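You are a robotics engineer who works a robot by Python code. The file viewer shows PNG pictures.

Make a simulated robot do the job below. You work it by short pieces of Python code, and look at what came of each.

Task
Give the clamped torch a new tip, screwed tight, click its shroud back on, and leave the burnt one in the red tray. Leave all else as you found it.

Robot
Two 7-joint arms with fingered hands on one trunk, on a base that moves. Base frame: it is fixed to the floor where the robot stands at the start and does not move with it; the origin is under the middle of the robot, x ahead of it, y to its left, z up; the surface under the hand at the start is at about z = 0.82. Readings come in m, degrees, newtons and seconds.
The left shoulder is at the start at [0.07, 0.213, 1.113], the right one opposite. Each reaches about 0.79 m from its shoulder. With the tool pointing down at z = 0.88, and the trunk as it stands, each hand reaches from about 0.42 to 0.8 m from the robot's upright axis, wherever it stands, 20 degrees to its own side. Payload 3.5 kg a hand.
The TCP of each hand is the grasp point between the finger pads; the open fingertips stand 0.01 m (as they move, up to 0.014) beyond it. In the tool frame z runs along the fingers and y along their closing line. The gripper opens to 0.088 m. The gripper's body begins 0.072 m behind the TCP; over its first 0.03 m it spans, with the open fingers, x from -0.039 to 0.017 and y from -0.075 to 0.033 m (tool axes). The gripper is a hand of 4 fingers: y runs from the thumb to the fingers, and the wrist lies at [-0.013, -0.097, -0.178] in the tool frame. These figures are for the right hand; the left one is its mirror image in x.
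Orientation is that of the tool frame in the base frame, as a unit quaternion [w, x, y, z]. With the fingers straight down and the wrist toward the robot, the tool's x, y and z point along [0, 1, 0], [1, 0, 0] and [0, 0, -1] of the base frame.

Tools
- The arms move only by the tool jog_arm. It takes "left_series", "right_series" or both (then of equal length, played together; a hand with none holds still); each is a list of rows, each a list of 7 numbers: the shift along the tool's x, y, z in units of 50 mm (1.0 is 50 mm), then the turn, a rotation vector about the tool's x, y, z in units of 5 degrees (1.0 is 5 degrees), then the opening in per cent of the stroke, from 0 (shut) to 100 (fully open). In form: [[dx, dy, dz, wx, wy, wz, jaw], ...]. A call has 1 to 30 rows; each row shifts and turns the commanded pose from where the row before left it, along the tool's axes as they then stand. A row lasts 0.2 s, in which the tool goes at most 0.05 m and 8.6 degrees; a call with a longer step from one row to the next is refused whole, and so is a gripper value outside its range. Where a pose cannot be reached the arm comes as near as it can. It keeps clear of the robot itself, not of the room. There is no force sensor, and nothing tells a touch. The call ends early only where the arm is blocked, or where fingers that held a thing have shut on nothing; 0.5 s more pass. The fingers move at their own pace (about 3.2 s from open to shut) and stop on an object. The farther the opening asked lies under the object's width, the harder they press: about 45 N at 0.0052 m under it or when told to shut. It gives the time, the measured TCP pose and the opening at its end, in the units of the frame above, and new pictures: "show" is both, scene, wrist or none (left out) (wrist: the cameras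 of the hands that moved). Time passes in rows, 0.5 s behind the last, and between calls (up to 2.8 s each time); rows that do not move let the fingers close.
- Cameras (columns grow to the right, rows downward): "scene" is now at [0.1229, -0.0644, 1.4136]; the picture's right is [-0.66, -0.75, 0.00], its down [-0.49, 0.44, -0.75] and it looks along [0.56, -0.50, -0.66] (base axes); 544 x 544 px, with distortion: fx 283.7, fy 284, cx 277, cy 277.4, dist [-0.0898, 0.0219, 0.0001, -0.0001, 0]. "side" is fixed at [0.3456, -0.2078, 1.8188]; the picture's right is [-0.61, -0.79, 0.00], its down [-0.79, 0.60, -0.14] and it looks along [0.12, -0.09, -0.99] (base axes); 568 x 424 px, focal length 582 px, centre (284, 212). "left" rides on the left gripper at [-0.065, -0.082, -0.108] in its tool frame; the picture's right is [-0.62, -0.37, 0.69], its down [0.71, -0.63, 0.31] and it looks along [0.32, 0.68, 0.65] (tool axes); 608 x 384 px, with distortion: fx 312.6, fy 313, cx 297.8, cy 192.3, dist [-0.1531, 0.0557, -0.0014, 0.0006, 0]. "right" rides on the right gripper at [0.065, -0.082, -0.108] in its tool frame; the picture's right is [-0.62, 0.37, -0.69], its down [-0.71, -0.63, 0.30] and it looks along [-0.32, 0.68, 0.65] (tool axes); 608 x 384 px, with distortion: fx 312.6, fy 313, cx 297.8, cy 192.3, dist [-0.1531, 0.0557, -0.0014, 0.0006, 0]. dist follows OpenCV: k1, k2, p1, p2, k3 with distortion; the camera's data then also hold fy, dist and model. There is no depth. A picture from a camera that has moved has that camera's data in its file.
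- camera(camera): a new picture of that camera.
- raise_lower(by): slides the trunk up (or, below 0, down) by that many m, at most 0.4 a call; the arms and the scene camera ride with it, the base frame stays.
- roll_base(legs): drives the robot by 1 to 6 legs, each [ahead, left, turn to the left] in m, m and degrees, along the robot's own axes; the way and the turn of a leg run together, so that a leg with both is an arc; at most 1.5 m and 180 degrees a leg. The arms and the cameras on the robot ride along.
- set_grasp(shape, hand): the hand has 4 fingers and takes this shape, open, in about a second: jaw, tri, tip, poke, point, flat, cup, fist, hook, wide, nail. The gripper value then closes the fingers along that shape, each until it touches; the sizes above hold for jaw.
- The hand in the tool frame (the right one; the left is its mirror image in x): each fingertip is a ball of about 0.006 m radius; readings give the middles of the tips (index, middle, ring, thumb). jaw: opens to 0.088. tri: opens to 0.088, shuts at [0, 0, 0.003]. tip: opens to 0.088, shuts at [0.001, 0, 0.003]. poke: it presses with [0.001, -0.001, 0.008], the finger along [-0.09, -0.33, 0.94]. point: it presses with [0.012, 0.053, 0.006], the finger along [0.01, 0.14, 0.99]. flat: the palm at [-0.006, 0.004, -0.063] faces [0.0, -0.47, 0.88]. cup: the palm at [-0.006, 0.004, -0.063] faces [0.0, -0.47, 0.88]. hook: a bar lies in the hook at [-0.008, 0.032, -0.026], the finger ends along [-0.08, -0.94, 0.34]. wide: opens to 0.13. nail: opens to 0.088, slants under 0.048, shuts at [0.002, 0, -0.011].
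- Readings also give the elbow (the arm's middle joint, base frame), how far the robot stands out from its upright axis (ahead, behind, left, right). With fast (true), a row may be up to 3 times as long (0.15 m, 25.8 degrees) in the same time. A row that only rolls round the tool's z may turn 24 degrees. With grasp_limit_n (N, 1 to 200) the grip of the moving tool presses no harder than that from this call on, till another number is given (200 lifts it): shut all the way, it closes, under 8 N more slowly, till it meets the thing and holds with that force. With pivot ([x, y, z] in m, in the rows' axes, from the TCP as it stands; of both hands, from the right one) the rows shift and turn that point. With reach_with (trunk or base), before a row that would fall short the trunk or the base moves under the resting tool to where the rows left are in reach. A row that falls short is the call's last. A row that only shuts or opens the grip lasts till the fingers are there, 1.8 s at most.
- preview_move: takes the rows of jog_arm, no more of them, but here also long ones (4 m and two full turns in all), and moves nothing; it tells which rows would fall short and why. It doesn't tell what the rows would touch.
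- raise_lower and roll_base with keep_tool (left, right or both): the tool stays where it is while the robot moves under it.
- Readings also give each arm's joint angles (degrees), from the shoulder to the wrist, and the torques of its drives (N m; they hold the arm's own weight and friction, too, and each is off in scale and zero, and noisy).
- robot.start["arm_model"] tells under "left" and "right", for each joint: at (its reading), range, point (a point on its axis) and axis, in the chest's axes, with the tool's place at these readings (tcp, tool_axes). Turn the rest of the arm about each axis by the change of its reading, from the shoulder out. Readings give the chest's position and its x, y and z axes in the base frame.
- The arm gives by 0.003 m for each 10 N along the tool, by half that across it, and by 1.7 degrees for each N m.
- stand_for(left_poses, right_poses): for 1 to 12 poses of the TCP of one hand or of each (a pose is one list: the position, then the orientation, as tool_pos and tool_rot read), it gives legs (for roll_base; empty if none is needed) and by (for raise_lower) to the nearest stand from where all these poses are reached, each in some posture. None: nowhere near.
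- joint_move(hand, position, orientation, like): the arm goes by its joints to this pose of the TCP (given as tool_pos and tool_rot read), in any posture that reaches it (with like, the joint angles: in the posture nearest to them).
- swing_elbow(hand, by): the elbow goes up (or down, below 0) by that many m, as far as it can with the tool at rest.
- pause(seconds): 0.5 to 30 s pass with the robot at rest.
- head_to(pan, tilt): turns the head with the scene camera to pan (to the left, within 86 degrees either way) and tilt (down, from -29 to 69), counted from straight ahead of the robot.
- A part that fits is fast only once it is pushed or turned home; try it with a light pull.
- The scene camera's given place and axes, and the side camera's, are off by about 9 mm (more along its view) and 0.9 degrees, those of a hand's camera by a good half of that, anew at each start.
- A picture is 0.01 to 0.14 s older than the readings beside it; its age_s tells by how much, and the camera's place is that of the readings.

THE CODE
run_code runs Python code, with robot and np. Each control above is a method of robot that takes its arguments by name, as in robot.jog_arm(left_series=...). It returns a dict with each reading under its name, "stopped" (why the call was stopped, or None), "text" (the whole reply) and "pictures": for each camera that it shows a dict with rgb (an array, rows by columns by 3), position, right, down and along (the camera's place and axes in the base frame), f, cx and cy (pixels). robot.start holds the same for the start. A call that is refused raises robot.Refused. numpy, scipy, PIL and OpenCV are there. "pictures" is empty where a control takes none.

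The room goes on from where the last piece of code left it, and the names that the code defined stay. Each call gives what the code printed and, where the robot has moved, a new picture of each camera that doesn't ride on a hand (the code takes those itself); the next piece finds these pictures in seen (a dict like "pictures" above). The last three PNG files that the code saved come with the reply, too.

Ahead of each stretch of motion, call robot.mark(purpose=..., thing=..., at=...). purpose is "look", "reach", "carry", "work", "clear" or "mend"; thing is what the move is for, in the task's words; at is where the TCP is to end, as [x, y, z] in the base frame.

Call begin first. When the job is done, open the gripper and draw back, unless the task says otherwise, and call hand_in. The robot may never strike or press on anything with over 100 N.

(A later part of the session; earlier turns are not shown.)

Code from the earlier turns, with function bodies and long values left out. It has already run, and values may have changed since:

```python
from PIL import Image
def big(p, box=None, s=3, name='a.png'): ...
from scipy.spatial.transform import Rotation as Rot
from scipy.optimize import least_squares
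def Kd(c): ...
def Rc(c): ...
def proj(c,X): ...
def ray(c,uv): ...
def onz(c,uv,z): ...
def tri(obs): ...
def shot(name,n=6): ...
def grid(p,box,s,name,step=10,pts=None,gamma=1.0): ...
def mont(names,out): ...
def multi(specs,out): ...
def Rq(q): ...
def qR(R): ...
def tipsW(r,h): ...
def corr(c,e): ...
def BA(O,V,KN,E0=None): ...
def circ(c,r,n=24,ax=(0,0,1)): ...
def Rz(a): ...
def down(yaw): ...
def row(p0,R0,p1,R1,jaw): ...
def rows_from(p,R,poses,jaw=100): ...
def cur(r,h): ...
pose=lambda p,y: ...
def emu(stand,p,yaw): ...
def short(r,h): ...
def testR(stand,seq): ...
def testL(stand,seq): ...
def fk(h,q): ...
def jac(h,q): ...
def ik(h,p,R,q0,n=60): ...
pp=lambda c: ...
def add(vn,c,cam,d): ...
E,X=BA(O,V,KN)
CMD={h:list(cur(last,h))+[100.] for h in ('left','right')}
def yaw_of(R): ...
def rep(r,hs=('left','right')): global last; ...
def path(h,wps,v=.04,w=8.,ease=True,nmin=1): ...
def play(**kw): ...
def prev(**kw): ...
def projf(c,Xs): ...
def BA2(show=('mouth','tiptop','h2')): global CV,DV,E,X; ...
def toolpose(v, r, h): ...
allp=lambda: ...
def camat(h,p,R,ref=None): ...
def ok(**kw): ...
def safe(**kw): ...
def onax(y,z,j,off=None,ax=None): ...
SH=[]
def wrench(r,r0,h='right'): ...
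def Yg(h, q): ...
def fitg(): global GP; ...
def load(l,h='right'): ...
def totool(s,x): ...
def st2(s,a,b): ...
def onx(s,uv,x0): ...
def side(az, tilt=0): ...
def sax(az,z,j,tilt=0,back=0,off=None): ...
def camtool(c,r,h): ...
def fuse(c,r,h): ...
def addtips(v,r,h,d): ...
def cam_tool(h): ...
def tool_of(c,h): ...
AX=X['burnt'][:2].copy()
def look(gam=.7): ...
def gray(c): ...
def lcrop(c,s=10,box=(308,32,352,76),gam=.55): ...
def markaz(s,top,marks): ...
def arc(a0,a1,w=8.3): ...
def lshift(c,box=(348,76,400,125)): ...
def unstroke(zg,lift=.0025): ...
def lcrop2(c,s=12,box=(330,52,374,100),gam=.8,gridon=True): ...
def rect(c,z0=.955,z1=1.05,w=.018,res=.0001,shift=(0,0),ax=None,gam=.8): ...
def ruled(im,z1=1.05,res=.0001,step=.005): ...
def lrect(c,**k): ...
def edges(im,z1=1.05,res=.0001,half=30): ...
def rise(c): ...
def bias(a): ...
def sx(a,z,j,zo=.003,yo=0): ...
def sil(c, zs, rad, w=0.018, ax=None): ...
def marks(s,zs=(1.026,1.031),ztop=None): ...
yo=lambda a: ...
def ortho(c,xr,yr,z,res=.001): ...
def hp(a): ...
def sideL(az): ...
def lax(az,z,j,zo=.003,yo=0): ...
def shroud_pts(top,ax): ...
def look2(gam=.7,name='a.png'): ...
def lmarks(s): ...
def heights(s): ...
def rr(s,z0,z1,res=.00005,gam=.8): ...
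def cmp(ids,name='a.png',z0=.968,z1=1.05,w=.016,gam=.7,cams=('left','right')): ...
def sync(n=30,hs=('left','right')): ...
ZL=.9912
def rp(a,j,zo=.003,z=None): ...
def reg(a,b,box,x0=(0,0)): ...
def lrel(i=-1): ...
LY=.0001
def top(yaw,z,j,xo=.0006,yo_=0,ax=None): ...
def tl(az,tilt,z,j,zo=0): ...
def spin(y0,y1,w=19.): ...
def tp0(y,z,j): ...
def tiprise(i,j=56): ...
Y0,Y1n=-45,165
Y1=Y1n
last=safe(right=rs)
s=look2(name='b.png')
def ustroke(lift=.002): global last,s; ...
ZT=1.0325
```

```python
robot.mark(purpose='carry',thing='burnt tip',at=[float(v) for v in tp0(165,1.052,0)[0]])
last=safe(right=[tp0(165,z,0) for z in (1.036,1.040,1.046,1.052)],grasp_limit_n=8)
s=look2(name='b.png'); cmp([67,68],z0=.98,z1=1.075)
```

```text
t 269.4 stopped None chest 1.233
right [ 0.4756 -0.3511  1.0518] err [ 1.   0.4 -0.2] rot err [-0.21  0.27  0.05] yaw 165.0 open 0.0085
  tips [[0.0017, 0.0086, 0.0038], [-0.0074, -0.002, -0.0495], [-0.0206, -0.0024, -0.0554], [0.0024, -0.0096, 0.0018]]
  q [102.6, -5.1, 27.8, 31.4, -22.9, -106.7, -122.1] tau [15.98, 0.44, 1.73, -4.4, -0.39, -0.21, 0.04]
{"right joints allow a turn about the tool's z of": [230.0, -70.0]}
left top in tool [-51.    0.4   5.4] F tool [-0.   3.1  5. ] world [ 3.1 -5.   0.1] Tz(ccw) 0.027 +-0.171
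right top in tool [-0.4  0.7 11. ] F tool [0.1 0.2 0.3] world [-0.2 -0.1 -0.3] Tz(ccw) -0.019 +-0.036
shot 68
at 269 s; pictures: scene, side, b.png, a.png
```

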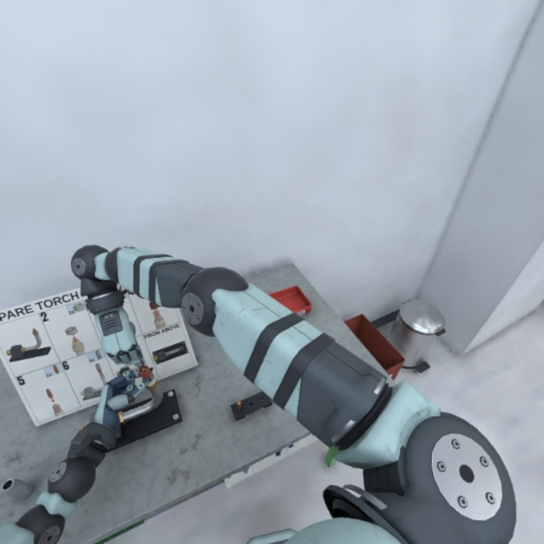

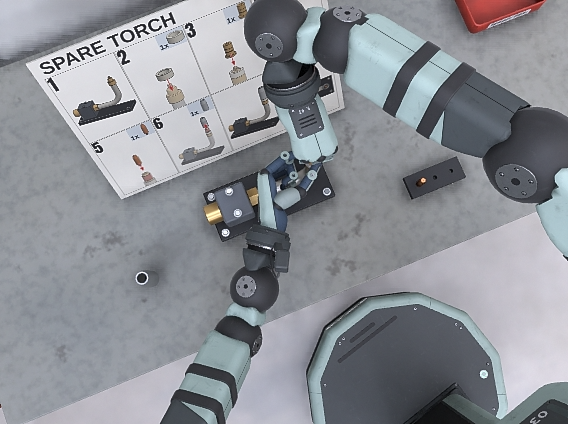

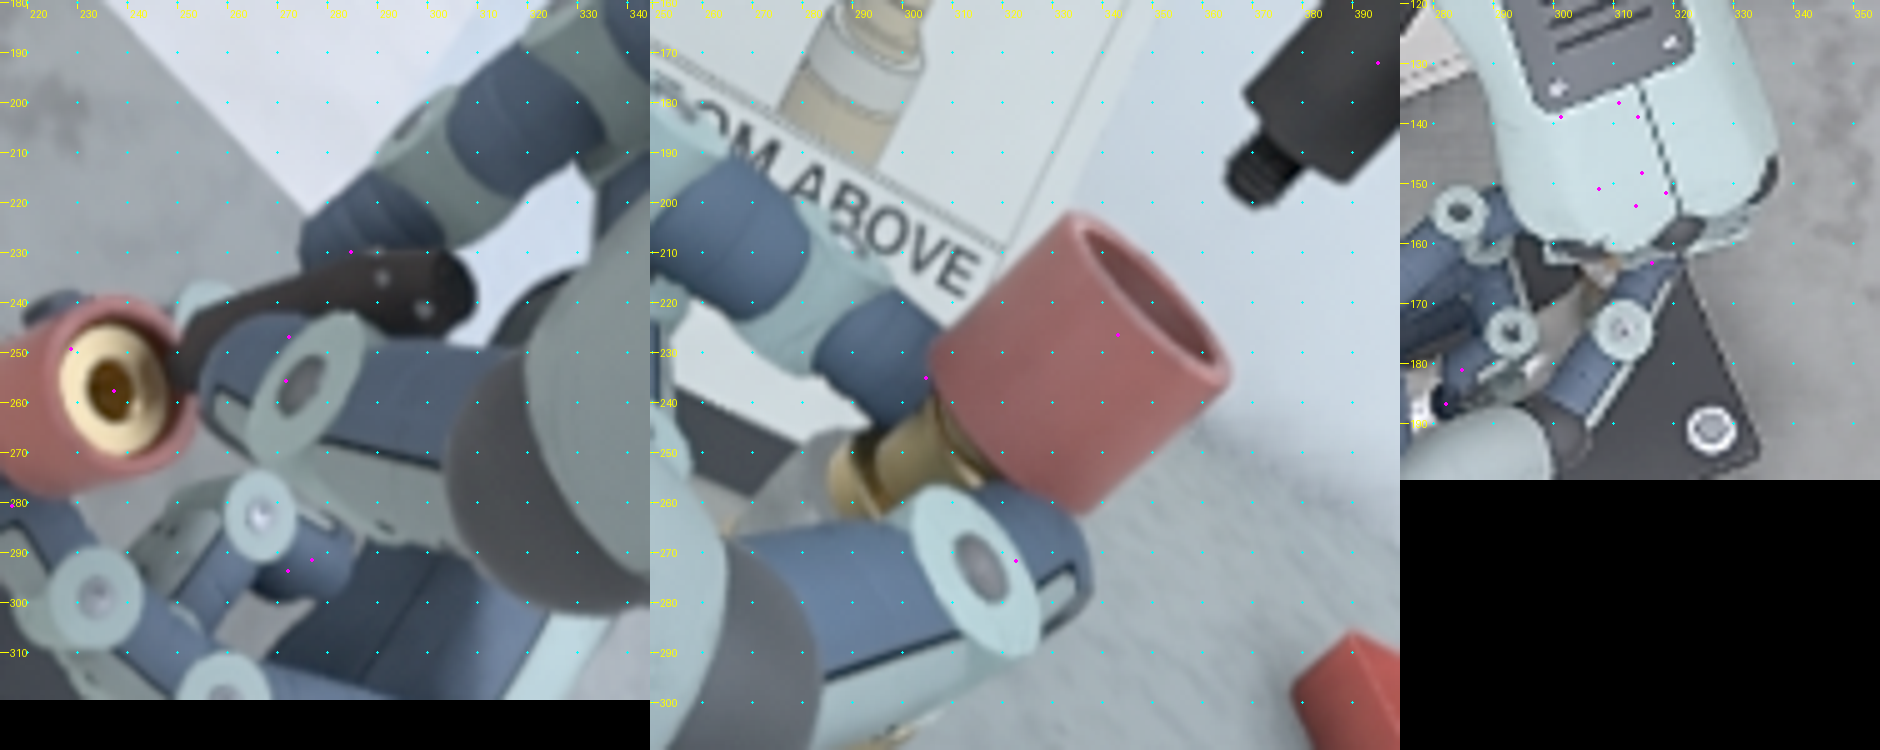

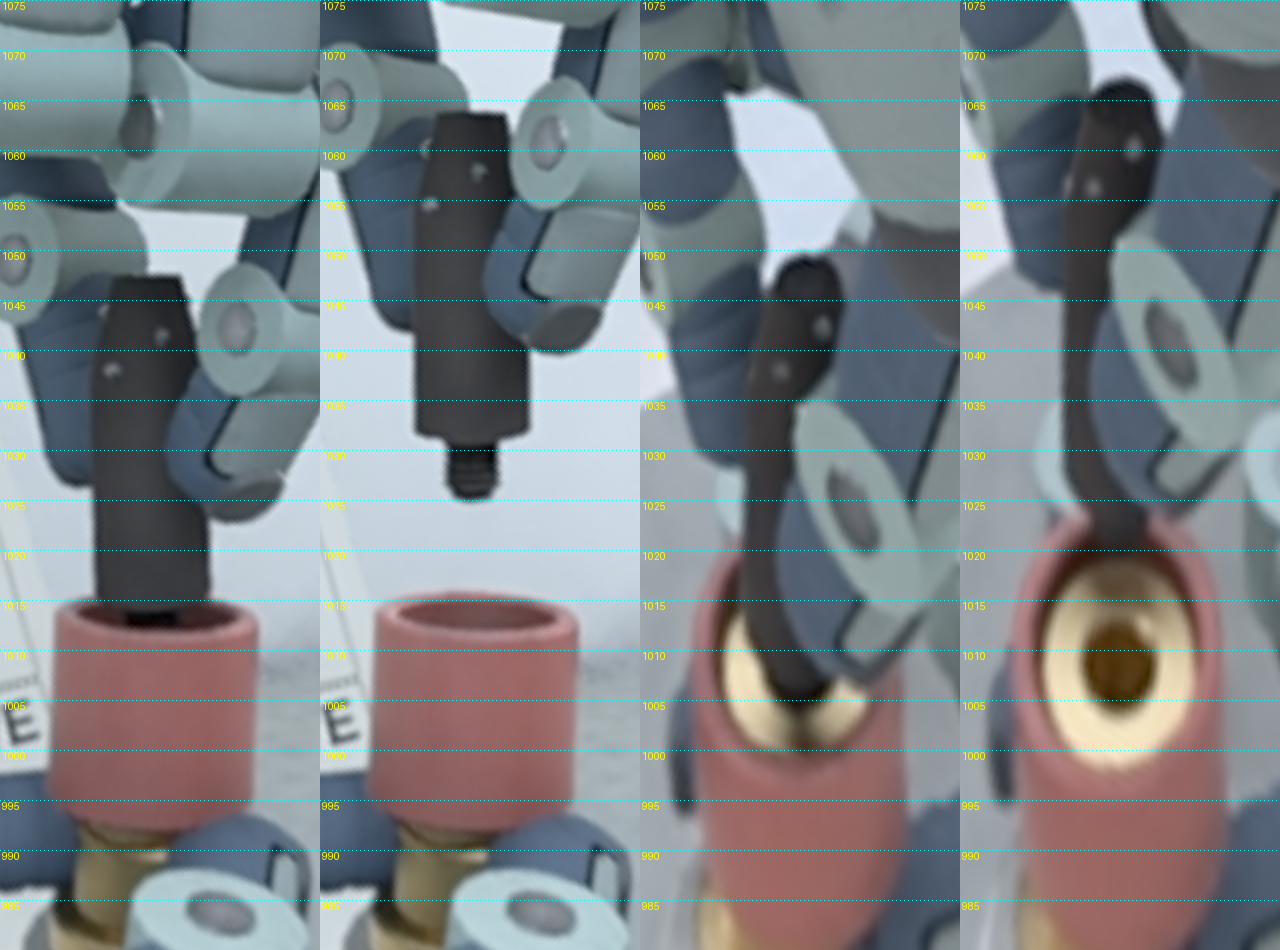

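```python
TP=np.array([.525,-.818])
RT=side(150,118)
rs=path('right',[([.478,-.40,1.068],down(150),0),([.495,-.60,1.03],side(195,100),0),([.517,-.78,.93],side(158,115),0),([*TP,.875],RT,0)],v=.04,w=8.2)
ls=[lax(-90,ZL,j,zo,LY) for j,zo in [(13,.0035),(17,.0035),(21,.003),(25,.003),(29,.003),(33,.003),(33,.004)]]
keep=list(CMD['left']); CMD['left']=list(ls[-1]); ls+=path('left',[lax(-90,ZL+.002,33,.025,0),lax(-90,1.003,33,.055,0)],v=.012); CMD['left']=keep
print(len(rs),len(ls),ok(left=ls,right=rs))
robot.mark(purpose='carry',thing='burnt tip',at=[float(TP[0]),float(TP[1]),.835])
last=safe(left=ls,right=rs)
s={k:shot(k,4) for k in('left','right','side','scene')}
for h in('left','right'): s[h]=fuse(s[h],last,h)
s['r']=last; SH.append(s)
Image.fromarray(np.vstack([s['left']['rgb'],s['right']['rgb']])).resize((1216,1536),Image.LANCZOS).save('b.png')
```

```text
15 12 (True, 'every row is in reach')
t 273.6 stopped None chest 1.2315
left [ 0.4742 -0.2974  1.0039] err [-0.4 -0.9  0.9] rot err [-0.23  0.    0.  ] yaw 0.0 open 0.028
  tips [[-0.001, 0.0204, 0.0026], [0.007, -0.0032, -0.039], [0.0207, -0.0056, -0.0475], [-0.0001, -0.0203, 0.0032]]
  q [70.6, 39.0, 61.5, 93.2, -40.2, -0.9, -16.9] tau [13.49, 0.84, 5.51, 1.01, -1.43, -0.09, 0.01]
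right [ 0.5254 -0.8186  0.8745] err [ 0.4 -0.6 -0.5] rot err [-0.1   0.01  0.24] yaw 60.2 open 0.0085
  tips [[0.0009, 0.009, 0.0029], [-0.0074, -0.002, -0.0495], [-0.0206, -0.0024, -0.0554], [-0.0006, -0.0101, 0.0014]]
  q [81.6, 51.9, 30.9, 35.8, -27.5, -39.7, -106.3] tau [10.81, 1.98, 2.63, -4.41, -0.87, 0.09, -0.01]
{"left joints allow a turn about the tool's z of": [60.0, -160.0], "right joints allow a turn about the tool's z of": [210.0, -10.0]}
at 274 s; pictures: scene, side, b.png
```

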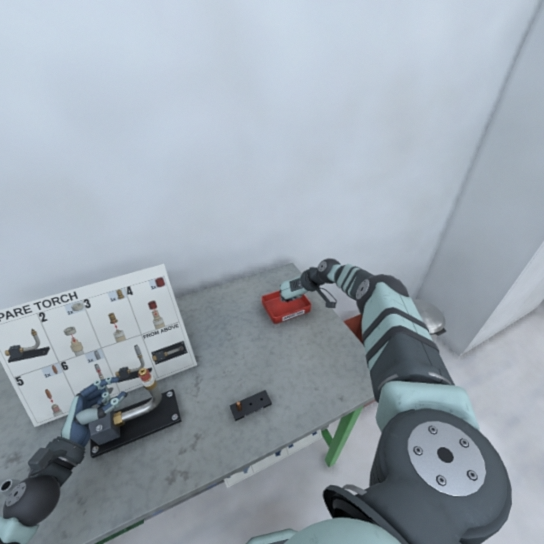

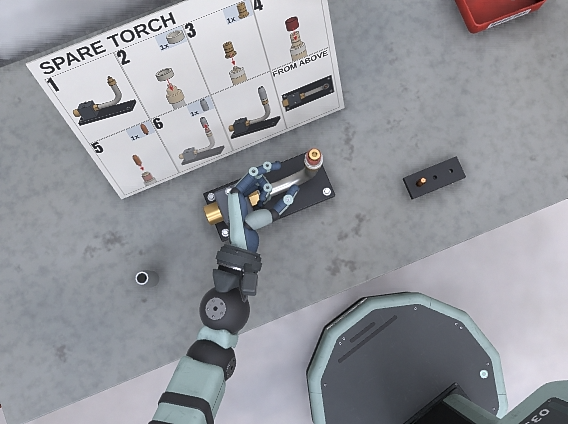

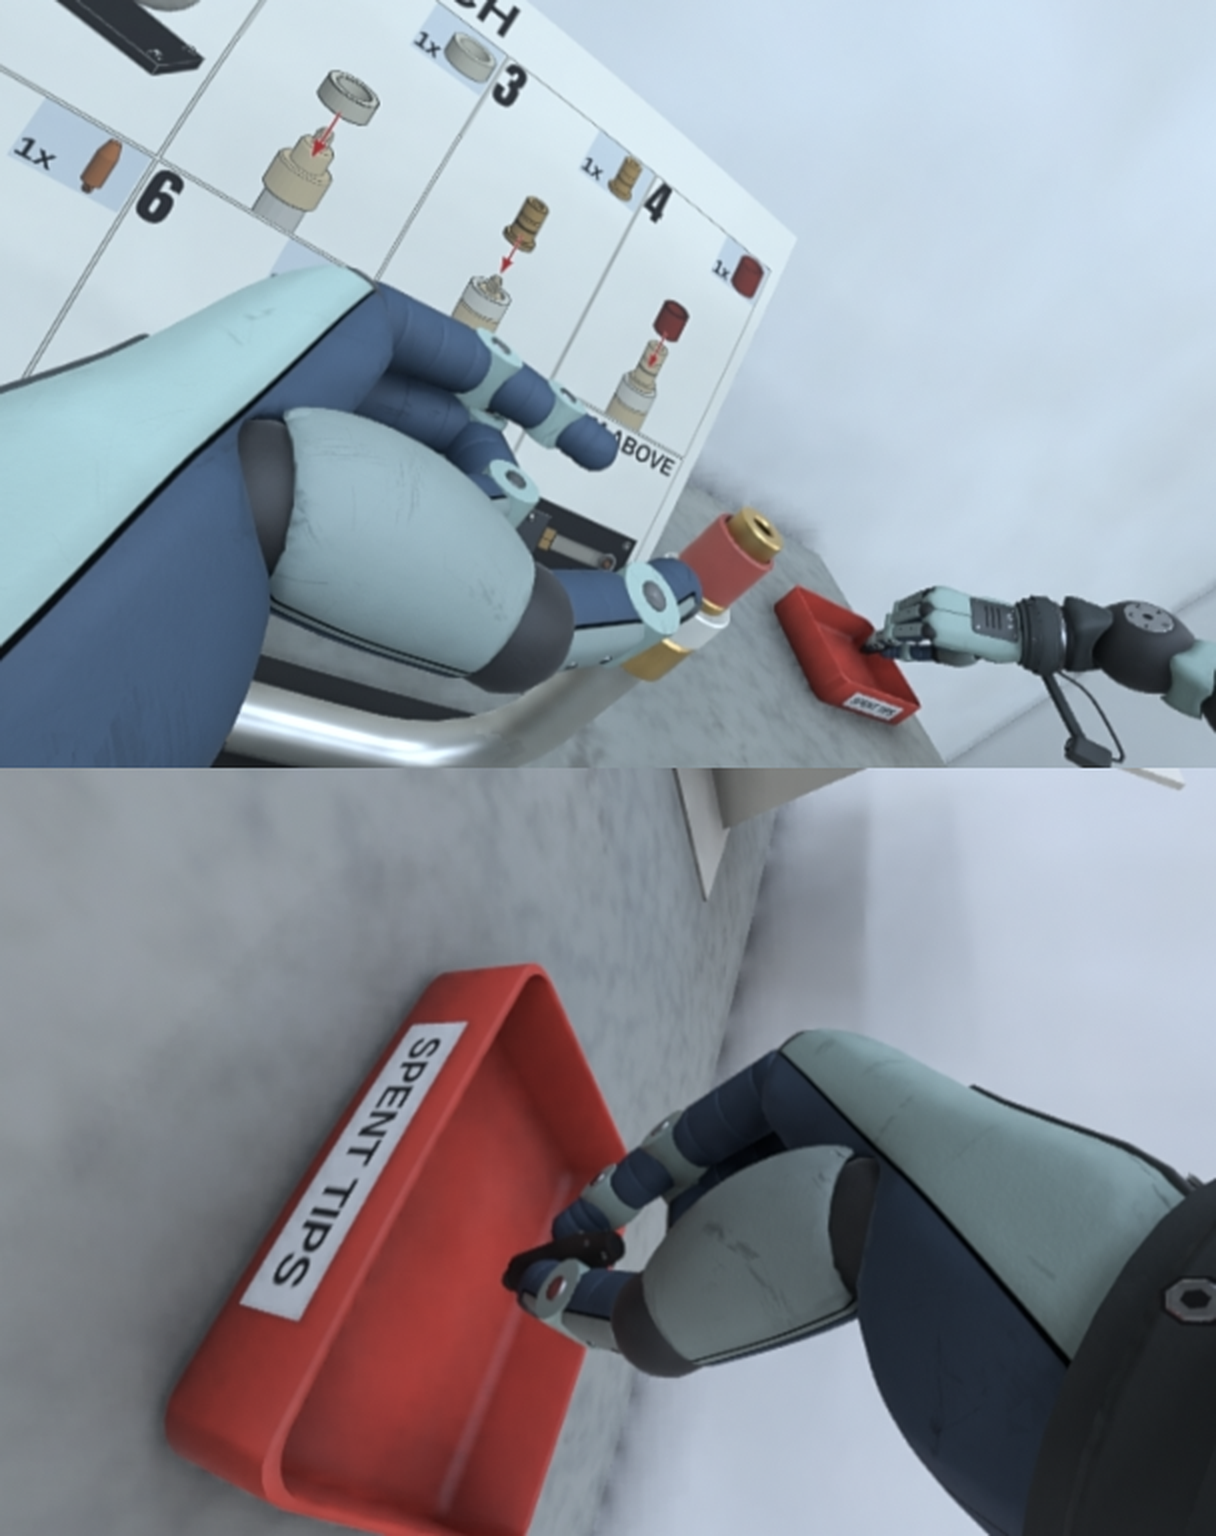

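```python
c=corr(s['right'],E['right'])
for uv in [(268,99),(200,225),(133,355),(150,372),(313,195),(275,340)]: print(uv,np.round(onz(c,np.array(uv,float),.847),4))
for uv in [(221,103),(84,325)]: print('bottom',uv,np.round(onz(c,np.array(uv,float),.8192),4))
print(c['position'])
```

```text
(268, 99) [ 0.5176 -0.7382  0.847 ]
(200, 225) [ 0.4938 -0.8209  0.847 ]
(133, 355) [ 0.4776 -0.8748  0.847 ]
(150, 372) [ 0.4882 -0.882   0.847 ]
(313, 195) [ 0.6102 -0.7632  0.847 ]
(275, 340) [ 0.595  -0.8742  0.847 ]
bottom (221, 103) [ 0.5108 -0.7433  0.8192]
bottom (84, 325) [ 0.4742 -0.8716  0.8192]
[ 0.38984355 -0.83980165  0.94114346]
at 274 s; pictures: none, as the robot has not moved
```

```python
dv=np.array([np.cos(np.radians(-30)),np.sin(np.radians(-30))]); E0=np.array([.531,-.820])
rs=[(np.r_[E0+dv*a/1000,z],RT,0) for a,z in [(1,.868),(8,.857),(11,.849),(9,.845),(5,.841),(2,.837),(0,.8345)]]
print(ok(right=rs))
robot.mark(purpose='carry',thing='burnt tip',at=[float(v) for v in rs[-1][0]])
last=safe(right=rs)
a_=shot('right',3); print(load(last))
big(a_,(150,130,400,350),4,'a.png')
```

```text
(False, 'right hand would fall short: row 3 (row 3: the arm is stretched; short by 0.007 m and 0.0 degrees; another posture of the arm reaches the last pose; with reach_with the robot looks for a place from which the rows are in reach)')
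Traceback (most recent call last):
  File "code114", line 5, in <module>
    last=safe(right=rs)
  File "code27", line 6, in safe
    if not g: raise RuntimeError(t)
              ^^^^^^^^^^^^^^^^^^^^^
RuntimeError: right hand would fall short: row 3 (row 3: the arm is stretched; short by 0.007 m and 0.0 degrees; another posture of the arm reaches the last pose; with reach_with the robot looks for a place from which the rows are in reach)
at 274 s; pictures: scene, side
```

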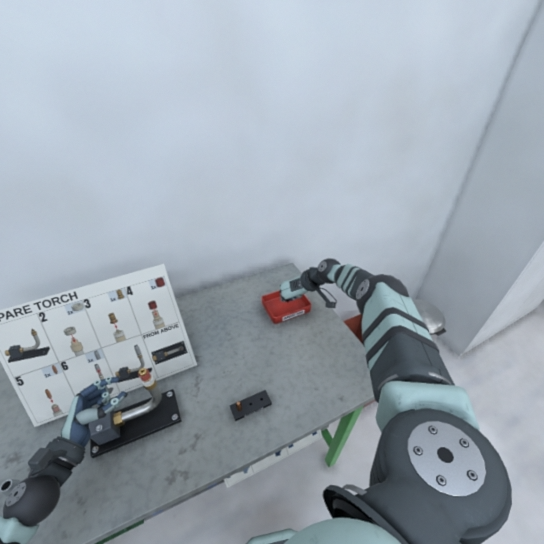

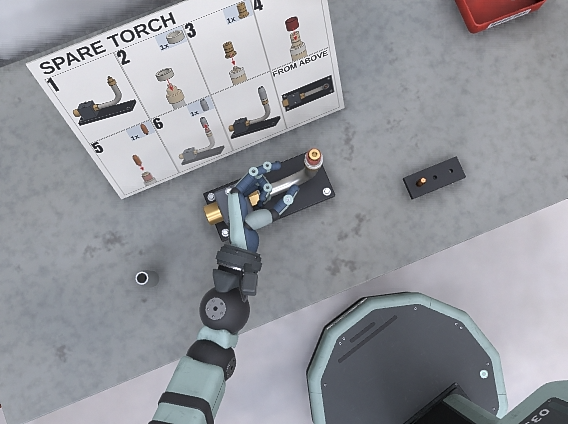

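```python
dv=np.array([np.cos(np.radians(-55)),np.sin(np.radians(-55))]); E0=np.array([.531,-.808]); RT=side(125,118)
rs=path('right',[(np.r_[E0+dv*.011,.851],RT,0)],ease=False)+[(np.r_[E0+dv*a/1000,z],RT,0) for a,z in [(10,.846),(5.5,.841),(2,.837),(0,.8345)]]
print(len(rs),ok(right=rs))
robot.mark(purpose='carry',thing='burnt tip',at=[float(v) for v in rs[-1][0]])
last=safe(right=rs)
a_=shot('right',3); print(load(last))
big(a_,(100,80,400,380),3,'a.png')
```

```text
8 (True, 'every row is in reach')
STOPPED t: 276.1
left_tool_pos: [0.4743, -0.2978, 1.0034]
left_tool_rot: [-0.5, -0.498, -0.499, 0.502]
left_opening: 0.028
left_shape: tip
left_fingertips: [[-0.001, 0.0204, 0.0026], [0.007, -0.0032, -0.039], [0.0207, -0.0056, -0.0475], [-0.0001, -0.0203, 0.0032]]
left_joint angles: [70.4, 38.8, 61.5, 93.0, -40.3, -1.0, -17.0]
left_joint torques: [13.21, 0.8, 5.49, 0.97, -1.46, -0.11, -0.03]
left_elbow: [0.237, 0.082, 1.1357]
right_tool_pos: [0.5314, -0.8065, 0.8361]
right_tool_rot: [0.213, 0.446, 0.862, -0.111]
right_opening: 0.0
right_shape: tip
right_fingertips: [[0.0005, 0.0038, 0.0036], [-0.0067, -0.0028, -0.0401], [-0.0213, -0.0057, -0.0464], [0.0001, -0.0058, 0.0026]]
right_joint angles: [87.7, 51.1, 28.5, 55.5, -11.9, -8.4, -98.3]
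right_joint torques: [11.07, 0.11, 2.85, -3.51, -0.88, 0.23, 0.0]
right_elbow: [0.2039, -0.7311, 1.2005]
right joints allow a turn about the tool's z of: [150.0, -30.0]
trunk travel left (down, up): [-0.796, 0.044]
robot x, y, heading: [-0.0637, -0.2942, 0.0]
stands out: [0.626, 0.265, 0.454, 0.558]
chest position: [-0.0564, -0.2978, 1.2328]
chest axes: [[1.0, -0.0029, -0.0035], [0.0029, 1.0, 0.001], [0.0035, -0.001, 1.0]]
head pan, tilt: [-41.5, 41.2]
stopped in row 8 (right hand): the held thing left the tool; the commanded pose is now the measured one
t 276.1 stopped stopped in row 8 (right hand): the held thing left the tool; the commanded pose is now the measured one chest 1.2328
right [ 0.5314 -0.8065  0.8361] err [0.4 1.5 1.6] rot err [0.12 0.18 0.27] yaw 35.3 open 0.0
  tips [[0.0005, 0.0038, 0.0036], [-0.0067, -0.0028, -0.0401], [-0.0213, -0.0057, -0.0464], [0.0001, -0.0058, 0.0026]]
  q [87.7, 51.1, 28.5, 55.5, -11.9, -8.4, -98.3] tau [11.07, 0.11, 2.85, -3.51, -0.88, 0.23, 0.0]
{"right joints allow a turn about the tool's z of": [150.0, -30.0], 'stopped in row 8 (right hand)': 'the held thing left the tool; the commanded pose is now the measured one'}
F tool [0.3 0.4 1.1] world [ 0.5  0.  -1.1] Tz(ccw) 0.012 +-0.044
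at 276 s; pictures: scene, side, a.png
```

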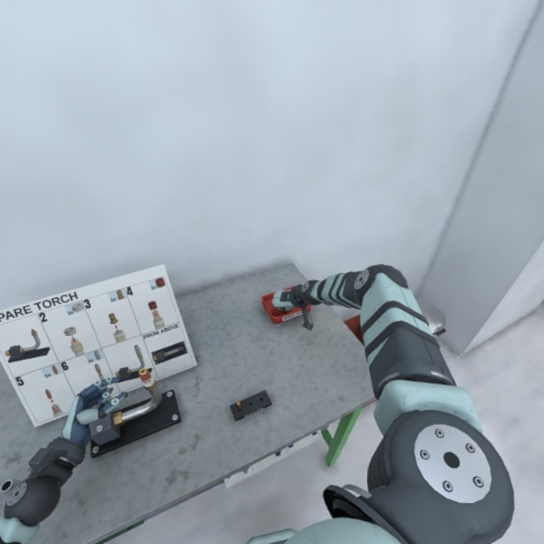

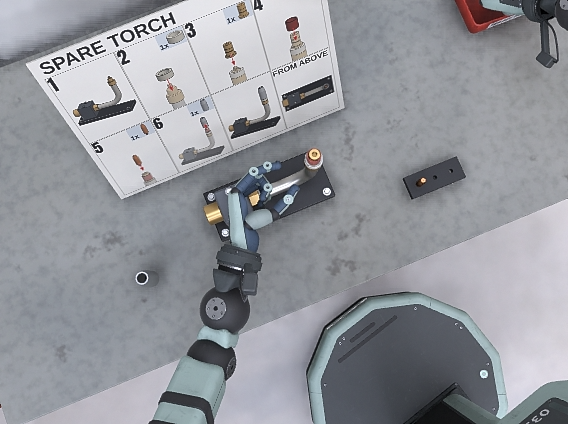

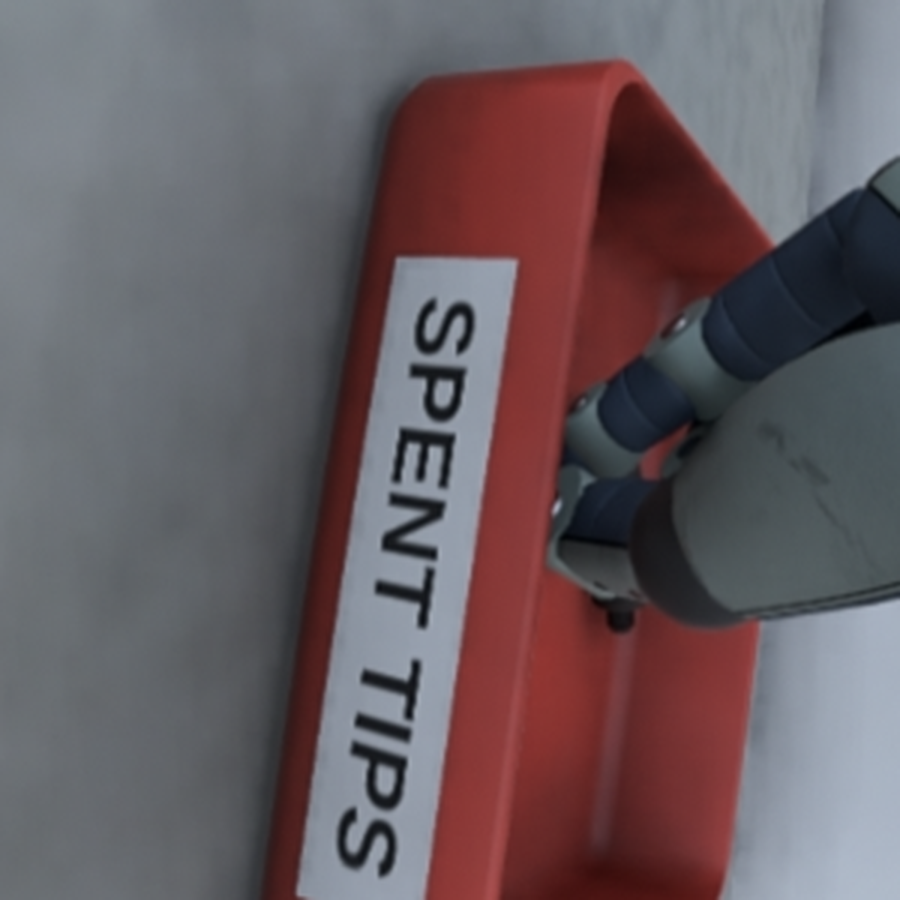

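```python
def sync1(h,n=30):
    rg=np.random.default_rng(1); D=[]
    for i in range(n):
        rw=np.r_[rg.uniform(-1.2,1.2,2),rg.uniform(-2.6,-1.2),rg.uniform(-2,2,2),rg.uniform(-5,5),0] if i else np.zeros(7)
        r=robot.preview_move(**{h+'_series':[[float(x) for x in rw]]})
        if r['text'].startswith('every row'): D.append((rw,np.array(r[h+' fingertips at the last pose, as now bent (base frame)'])))
    p,R=cur(last,h); ft=np.array(last[h+'_fingertips'])
    def f(x):
        R0=Rot.from_rotvec(x[3:6]).as_matrix()@R; o=[x[6:]*2]
        for w,t in D:
            R1=R0@Rot.from_rotvec(np.radians(5*w[3:6])).as_matrix(); o.append((p+x[:3]+R0@w[:3]*.05+(ft+x[6:].reshape(4,3))@R1.T-t).ravel())
        return np.concatenate(o)
    s_=least_squares(f,np.zeros(18)); x=s_.x
    print(h,len(D),'cmd-meas mm',np.round(x[:3]*1000,2),'deg',np.round(np.degrees(x[3:6]),2),'vs believed',np.round((p+x[:3]-CMD[h][0])*1000,2))
    CMD[h]=[p+x[:3],Rot.from_rotvec(x[3:6]).as_matrix()@R,CMD[h][2]]
sync1('right',60); sync1('left',40)
NT=X['tiptop'][:2].copy(); YN=105
CMD['right'][2]=12
rs=path('right',[([.525,-.80,.872],side(128,116),28),([.45,-.66,.915],side(160,102),30),(np.r_[NT+[.008,-.014],.90],down(YN-4),30),top(YN,.879,30,0,0,NT)],v=.04,w=8.2)
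print(len(rs),ok(right=rs+[top(YN,.851,30,0,0,NT)]))
robot.mark(purpose='reach',thing='new tip',at=[float(NT[0]),float(NT[1]),.851])
last=safe(right=rs)
def snap():
    s={k:shot(k,4) for k in('left','right','side','scene')}
    for h in('left','right'): s[h]=fuse(s[h],last,h)
    s['r']=last; SH.append(s); print('shot',len(SH)-1); return s
s=snap(); c=corr(s['right'],E['right'])
pts=np.array([np.r_[NT,z] for z in(.8305,.863)])
multi([(c,(190,190,330,310),6,dict(pts=proj(c,pts),gamma=.8)),(s['scene'],(245,270,330,345),8,{})],'a.png')
ruled(rect(c,z0=.82,z1=.875,ax=NT),.875).save('b.png')
```

```text
right 60 cmd-meas mm [ 0.78  0.15 -0.82] deg [ 0.01 -0.07 -0.06] vs believed [1.18 1.65 0.78]
left 40 cmd-meas mm [ 0.32  1.66 -0.56] deg [ 0.06 -0.06  0.13] vs believed [ 0.    0.33 -0.16]
11 (True, 'every row is in reach')
t 279.7 stopped None chest 1.2322
right [ 0.3548 -0.495   0.8785] err [ 2.2  0.  -0.5] rot err [-0.13  0.1  -0.3 ] yaw 104.7 open 0.0256
  tips [[0.0002, 0.0194, 0.0043], [-0.0072, -0.0028, -0.0382], [-0.021, -0.0056, -0.047], [0.0003, -0.0199, 0.0022]]
  q [113.1, 34.2, 16.9, 99.7, -1.2, -34.8, -124.1] tau [11.2, -2.78, 3.49, -1.62, -0.74, -0.37, 0.0]
{"right joints allow a turn about the tool's z of": [100.0, -90.0]}
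shot 70
at 280 s; pictures: scene, side, a.png, b.png
```

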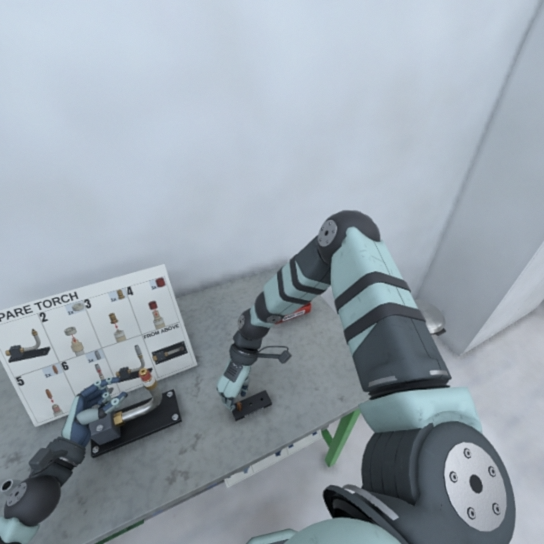

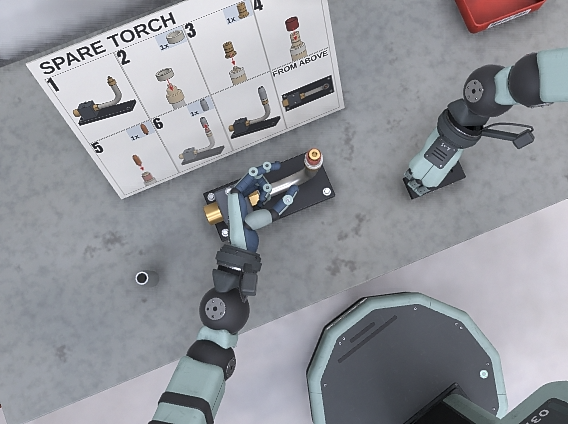

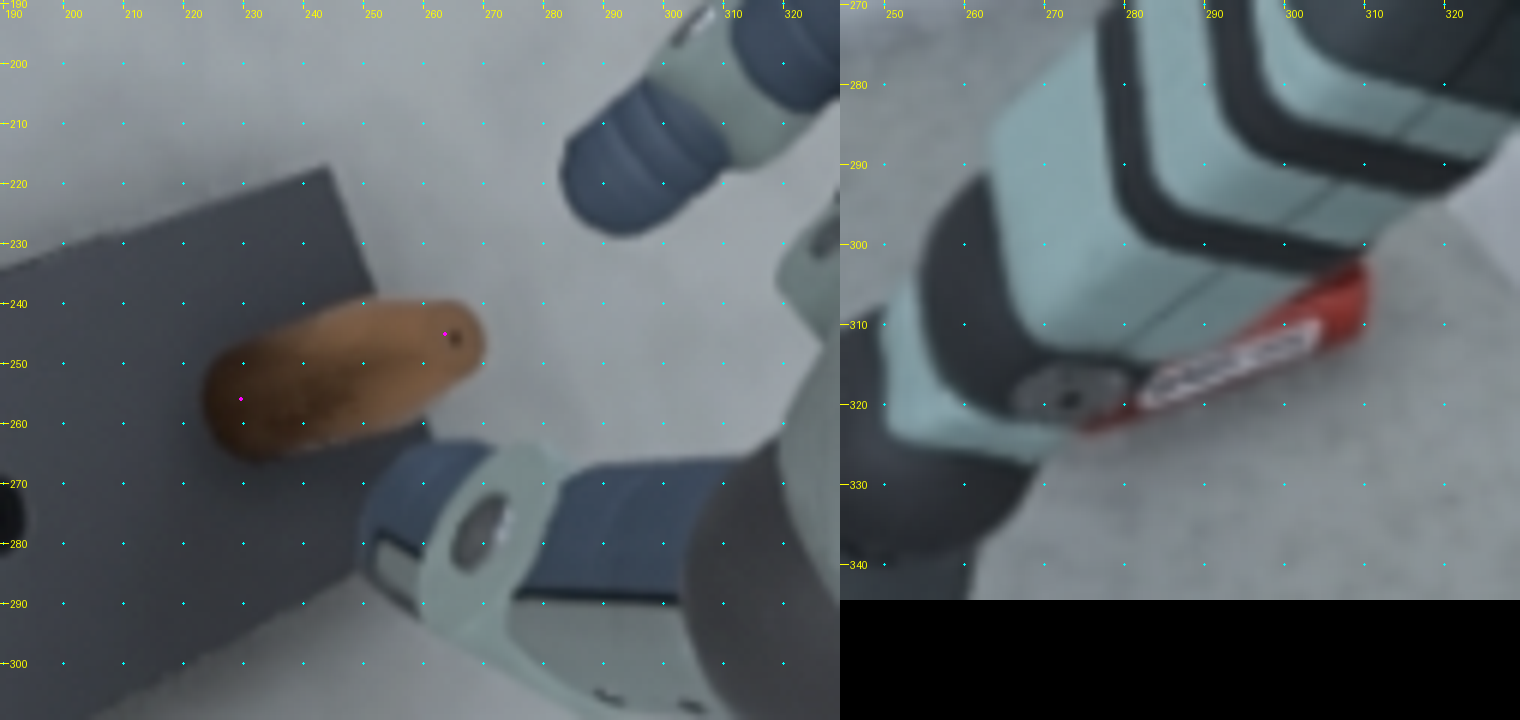

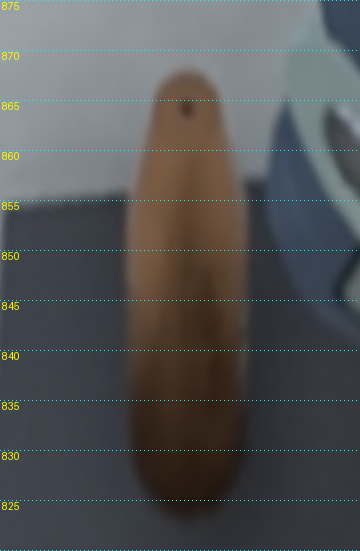

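```python
pf,Rf=s['right']['tool']
for z in(.862,.863,.864):
    w=onz(c,np.array([265.3,245.8]),z); print(z,np.round(w,4),'in tool',np.round(Rf.T@(w-pf)*1000,1))
print('fused tcp',pf,'cmd',CMD['right'][0],'NT in tool',np.round(Rf.T@(X['tiptop']-pf)*1000,1))
keep=list(CMD['right']); sync1('right',60); CMD['right']=keep
```

```text
0.862 [ 0.3537 -0.4935  0.862 ] in tool [ 0.7  2.  16.3]
0.863 [ 0.3534 -0.4943  0.863 ] in tool [ 1.1  1.3 15.3]
0.864 [ 0.3531 -0.4951  0.864 ] in tool [ 1.6  0.6 14.3]
fused tcp [ 0.35490568 -0.49526721  0.87832838] cmd [ 0.35256359 -0.49502458  0.879     ] NT in tool [ 2.2  0.8 15.3]
right 60 cmd-meas mm [-1.63 -0.38 -0.08] deg [ 0.07 -0.08  0.27] vs believed [ 0.6  -0.36 -0.58]
at 280 s; pictures: scene, side
```

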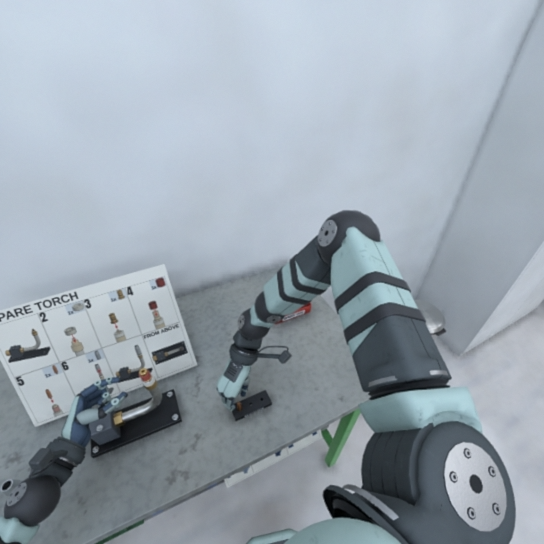

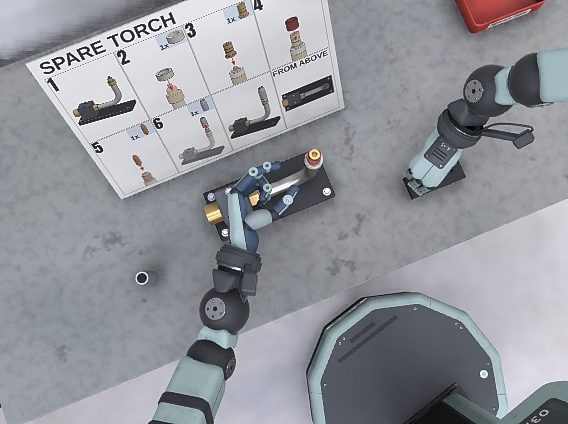

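```python
NC=NT+(down(YN)@[.001,.0012,0])[:2]
robot.mark(purpose='reach',thing='new tip',at=[float(NC[0]),float(NC[1]),.8515])
last=safe(right=[top(YN,z,j,0,0,NC) for z,j in[(.872,30),(.861,26),(.854,22),(.8515,22)]])
s=snap(); c=corr(s['right'],E['right']); c0=corr(SH[60]['right'],E['right'])
multi([(c,(225,195,330,295),7,dict(pts=proj(c,pts),gamma=.8)),(c0,(225,195,330,295),7,dict(pts=proj(c0,np.array([X['burnt']])),gamma=.6))],'a.png')
```

```text
t 280.9 stopped None chest 1.2322
right [ 0.3529 -0.494   0.851 ] err [ 1.6  0.1 -0.5] rot err [-0.13  0.1  -0.3 ] yaw 104.7 open 0.019
  tips [[0.0005, 0.013, 0.0032], [-0.0073, -0.0032, -0.0395], [-0.021, -0.0056, -0.047], [0.0001, -0.0146, 0.002]]
  q [107.9, 33.2, 17.4, 96.8, -3.1, -33.4, -125.0] tau [11.36, -1.83, 3.23, -1.27, -0.68, -0.23, 0.04]
{"right joints allow a turn about the tool's z of": [100.0, -90.0]}
shot 71
at 281 s; pictures: scene, side, a.png
```

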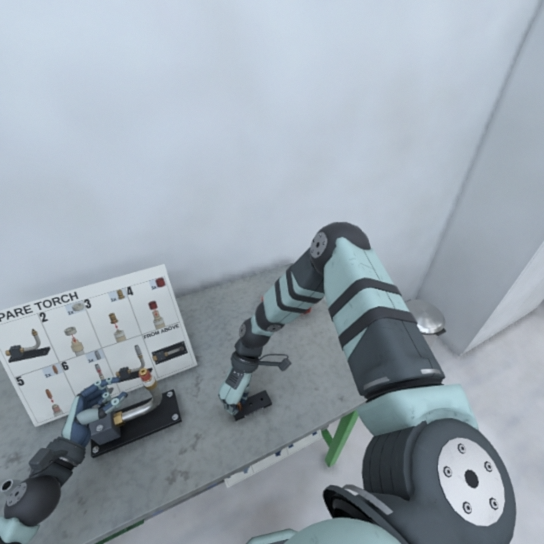

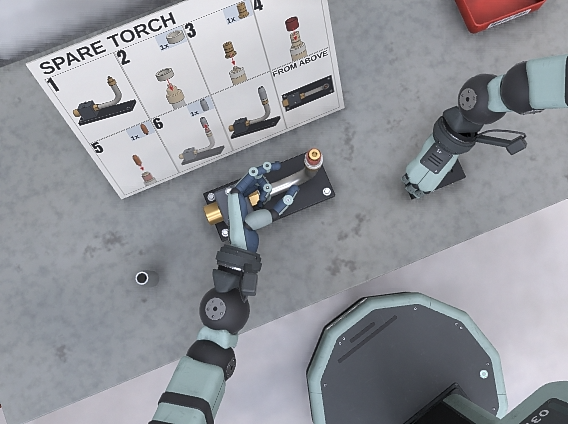

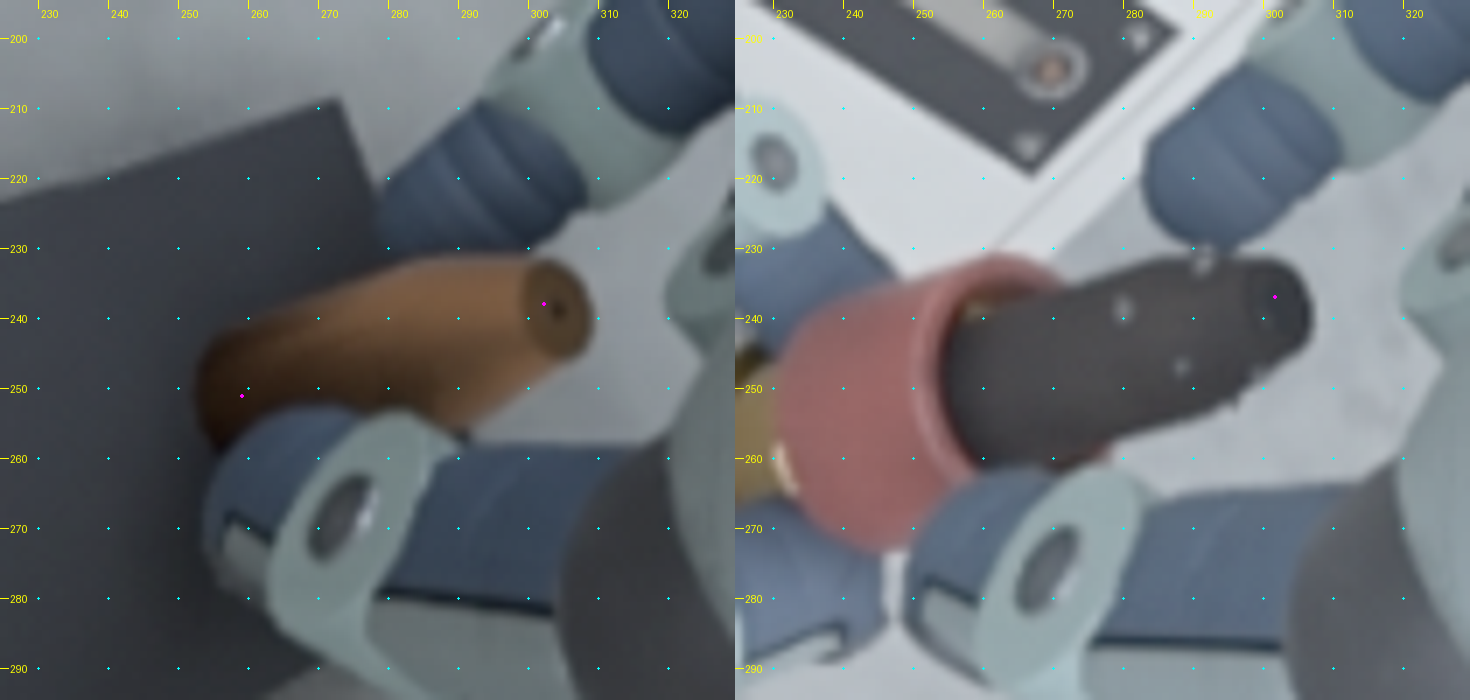

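```python
robot.mark(purpose='carry',thing='new tip',at=[float(NC[0]),float(NC[1]),.872])
last=safe(right=[top(YN,z,0,0,0,NC) for z in(.8515,.8515,.853,.857,.864,.872)],grasp_limit_n=8)
s=snap(); c=corr(s['right'],E['right']); c0=corr(SH[68]['right'],E['right'])
multi([(c,(215,195,330,295),7,dict(gamma=.8)),(c0,(215,195,330,295),7,dict(gamma=.6))],'a.png')
```

```text
t 283.6 stopped None chest 1.2322
right [ 0.3531 -0.4946  0.8708] err [ 1.8 -0.5 -1.2] rot err [-0.13  0.1  -0.3 ] yaw 104.7 open 0.0053
  tips [[0.0008, 0.0101, 0.0039], [-0.0063, -0.0013, -0.0487], [-0.0206, -0.0034, -0.0545], [-0.0002, -0.0087, 0.0018]]
  q [111.9, 33.7, 16.6, 99.4, -2.2, -34.1, -124.2] tau [11.29, -2.53, 3.24, -1.38, -0.7, -0.3, -0.01]
{"right joints allow a turn about the tool's z of": [100.0, -90.0]}
shot 72
at 284 s; pictures: scene, side, a.png
```

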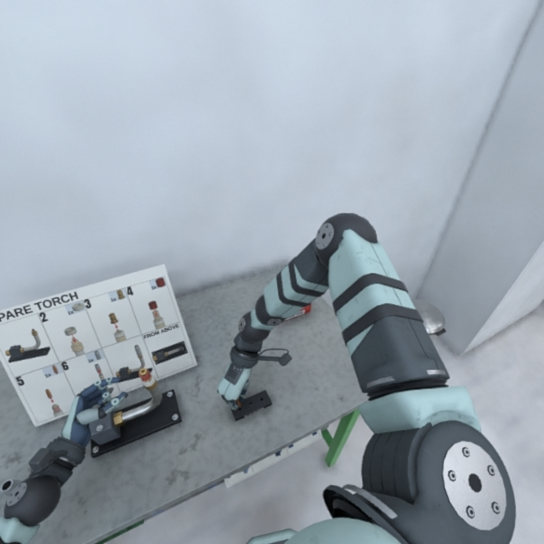

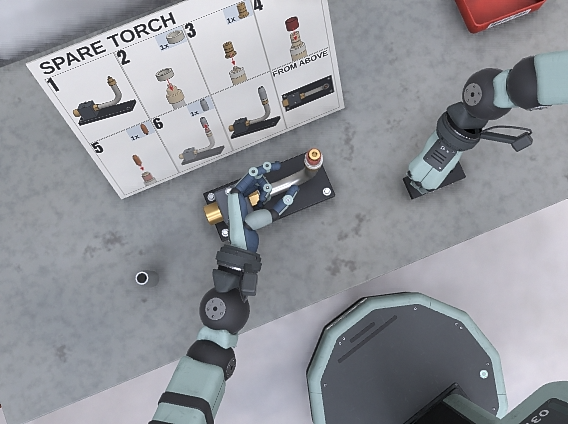

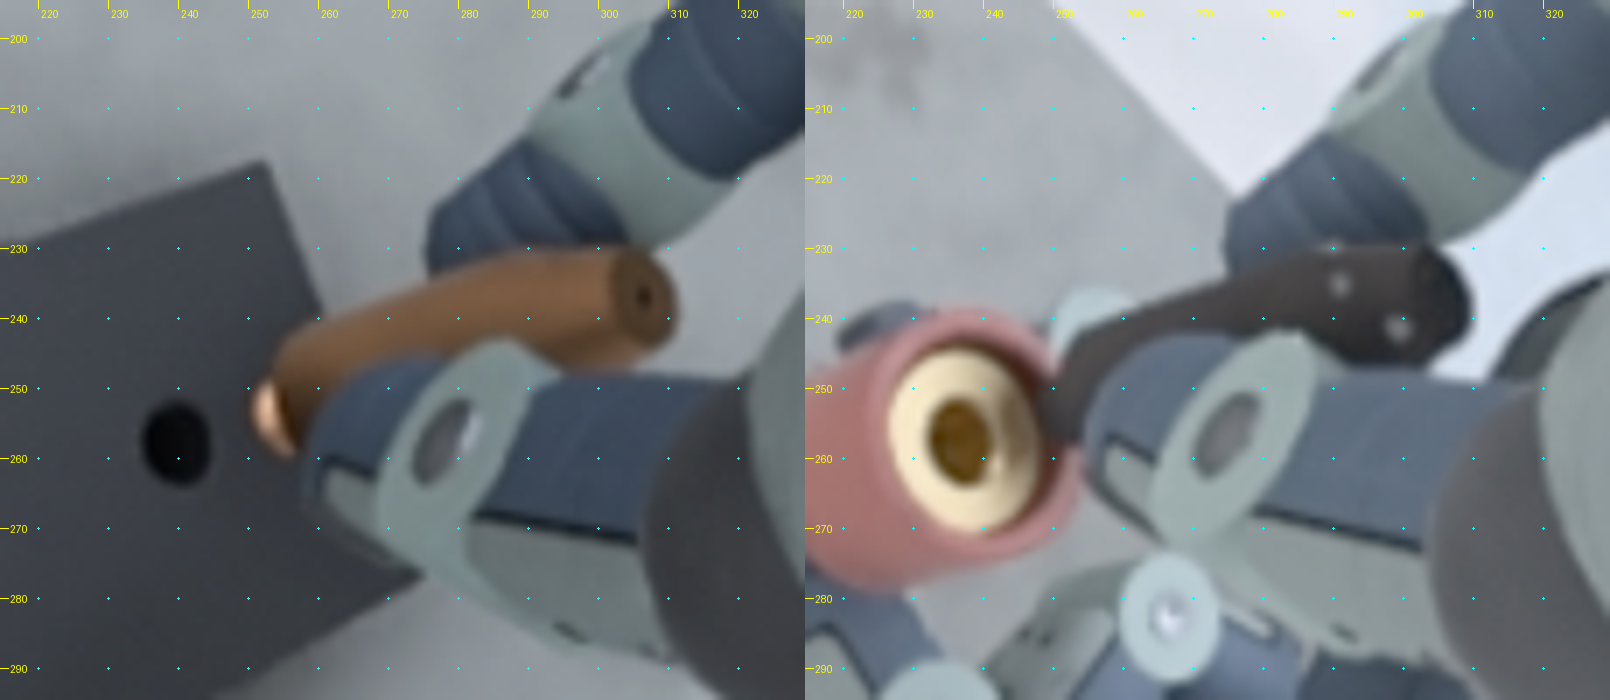

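```python
Y1=160
AC=AX+[-.0008,.0002]
rs=path('right',[([.375,-.468,.97],down(122),0),([.435,-.398,1.052],down(145),0),(np.r_[AC+[-.003,-.004],1.058],down(Y1-2),0),top(Y1,1.048,0,0,0,AC)],v=.032,w=8.)
print(len(rs),ok(right=rs))
robot.mark(purpose='carry',thing='new tip',at=[float(AX[0]),float(AX[1]),1.032])
last=safe(right=rs)
s=snap(); c=corr(s['right'],E['right']); c2=corr(s['left'],E['left']); c0=corr(SH[72]['right'],E['right'])
pts=np.array([np.r_[AX,z] for z in(1.0093,1.02,1.03,1.06)])
multi([(c,(215,195,330,295),7,dict(pts=proj(c,pts),gamma=.8)),(c2,(350,200,450,300),7,dict(pts=proj(c2,pts),gamma=.8))],'a.png')
cmp([len(SH)-1],'b.png',z0=.975,z1=1.07)
```

```text
10 (True, 'every row is in reach')
t 286.8 stopped None chest 1.232
right [ 0.4746 -0.3508  1.0475] err [ 0.8  0.5 -0.5] rot err [-0.25 -0.04  0.05] yaw 160.0 open 0.0053
  tips [[0.0008, 0.0101, 0.0039], [-0.0063, -0.0013, -0.0487], [-0.0206, -0.0034, -0.0545], [-0.0002, -0.0087, 0.0018]]
  q [107.4, -4.7, 25.9, 40.0, -8.3, -99.4, -132.7] tau [15.8, 1.38, 1.62, -4.34, -0.39, -0.26, 0.01]
{"right joints allow a turn about the tool's z of": [220.0, -70.0]}
shot 73
at 287 s; pictures: scene, side, a.png, b.png
```

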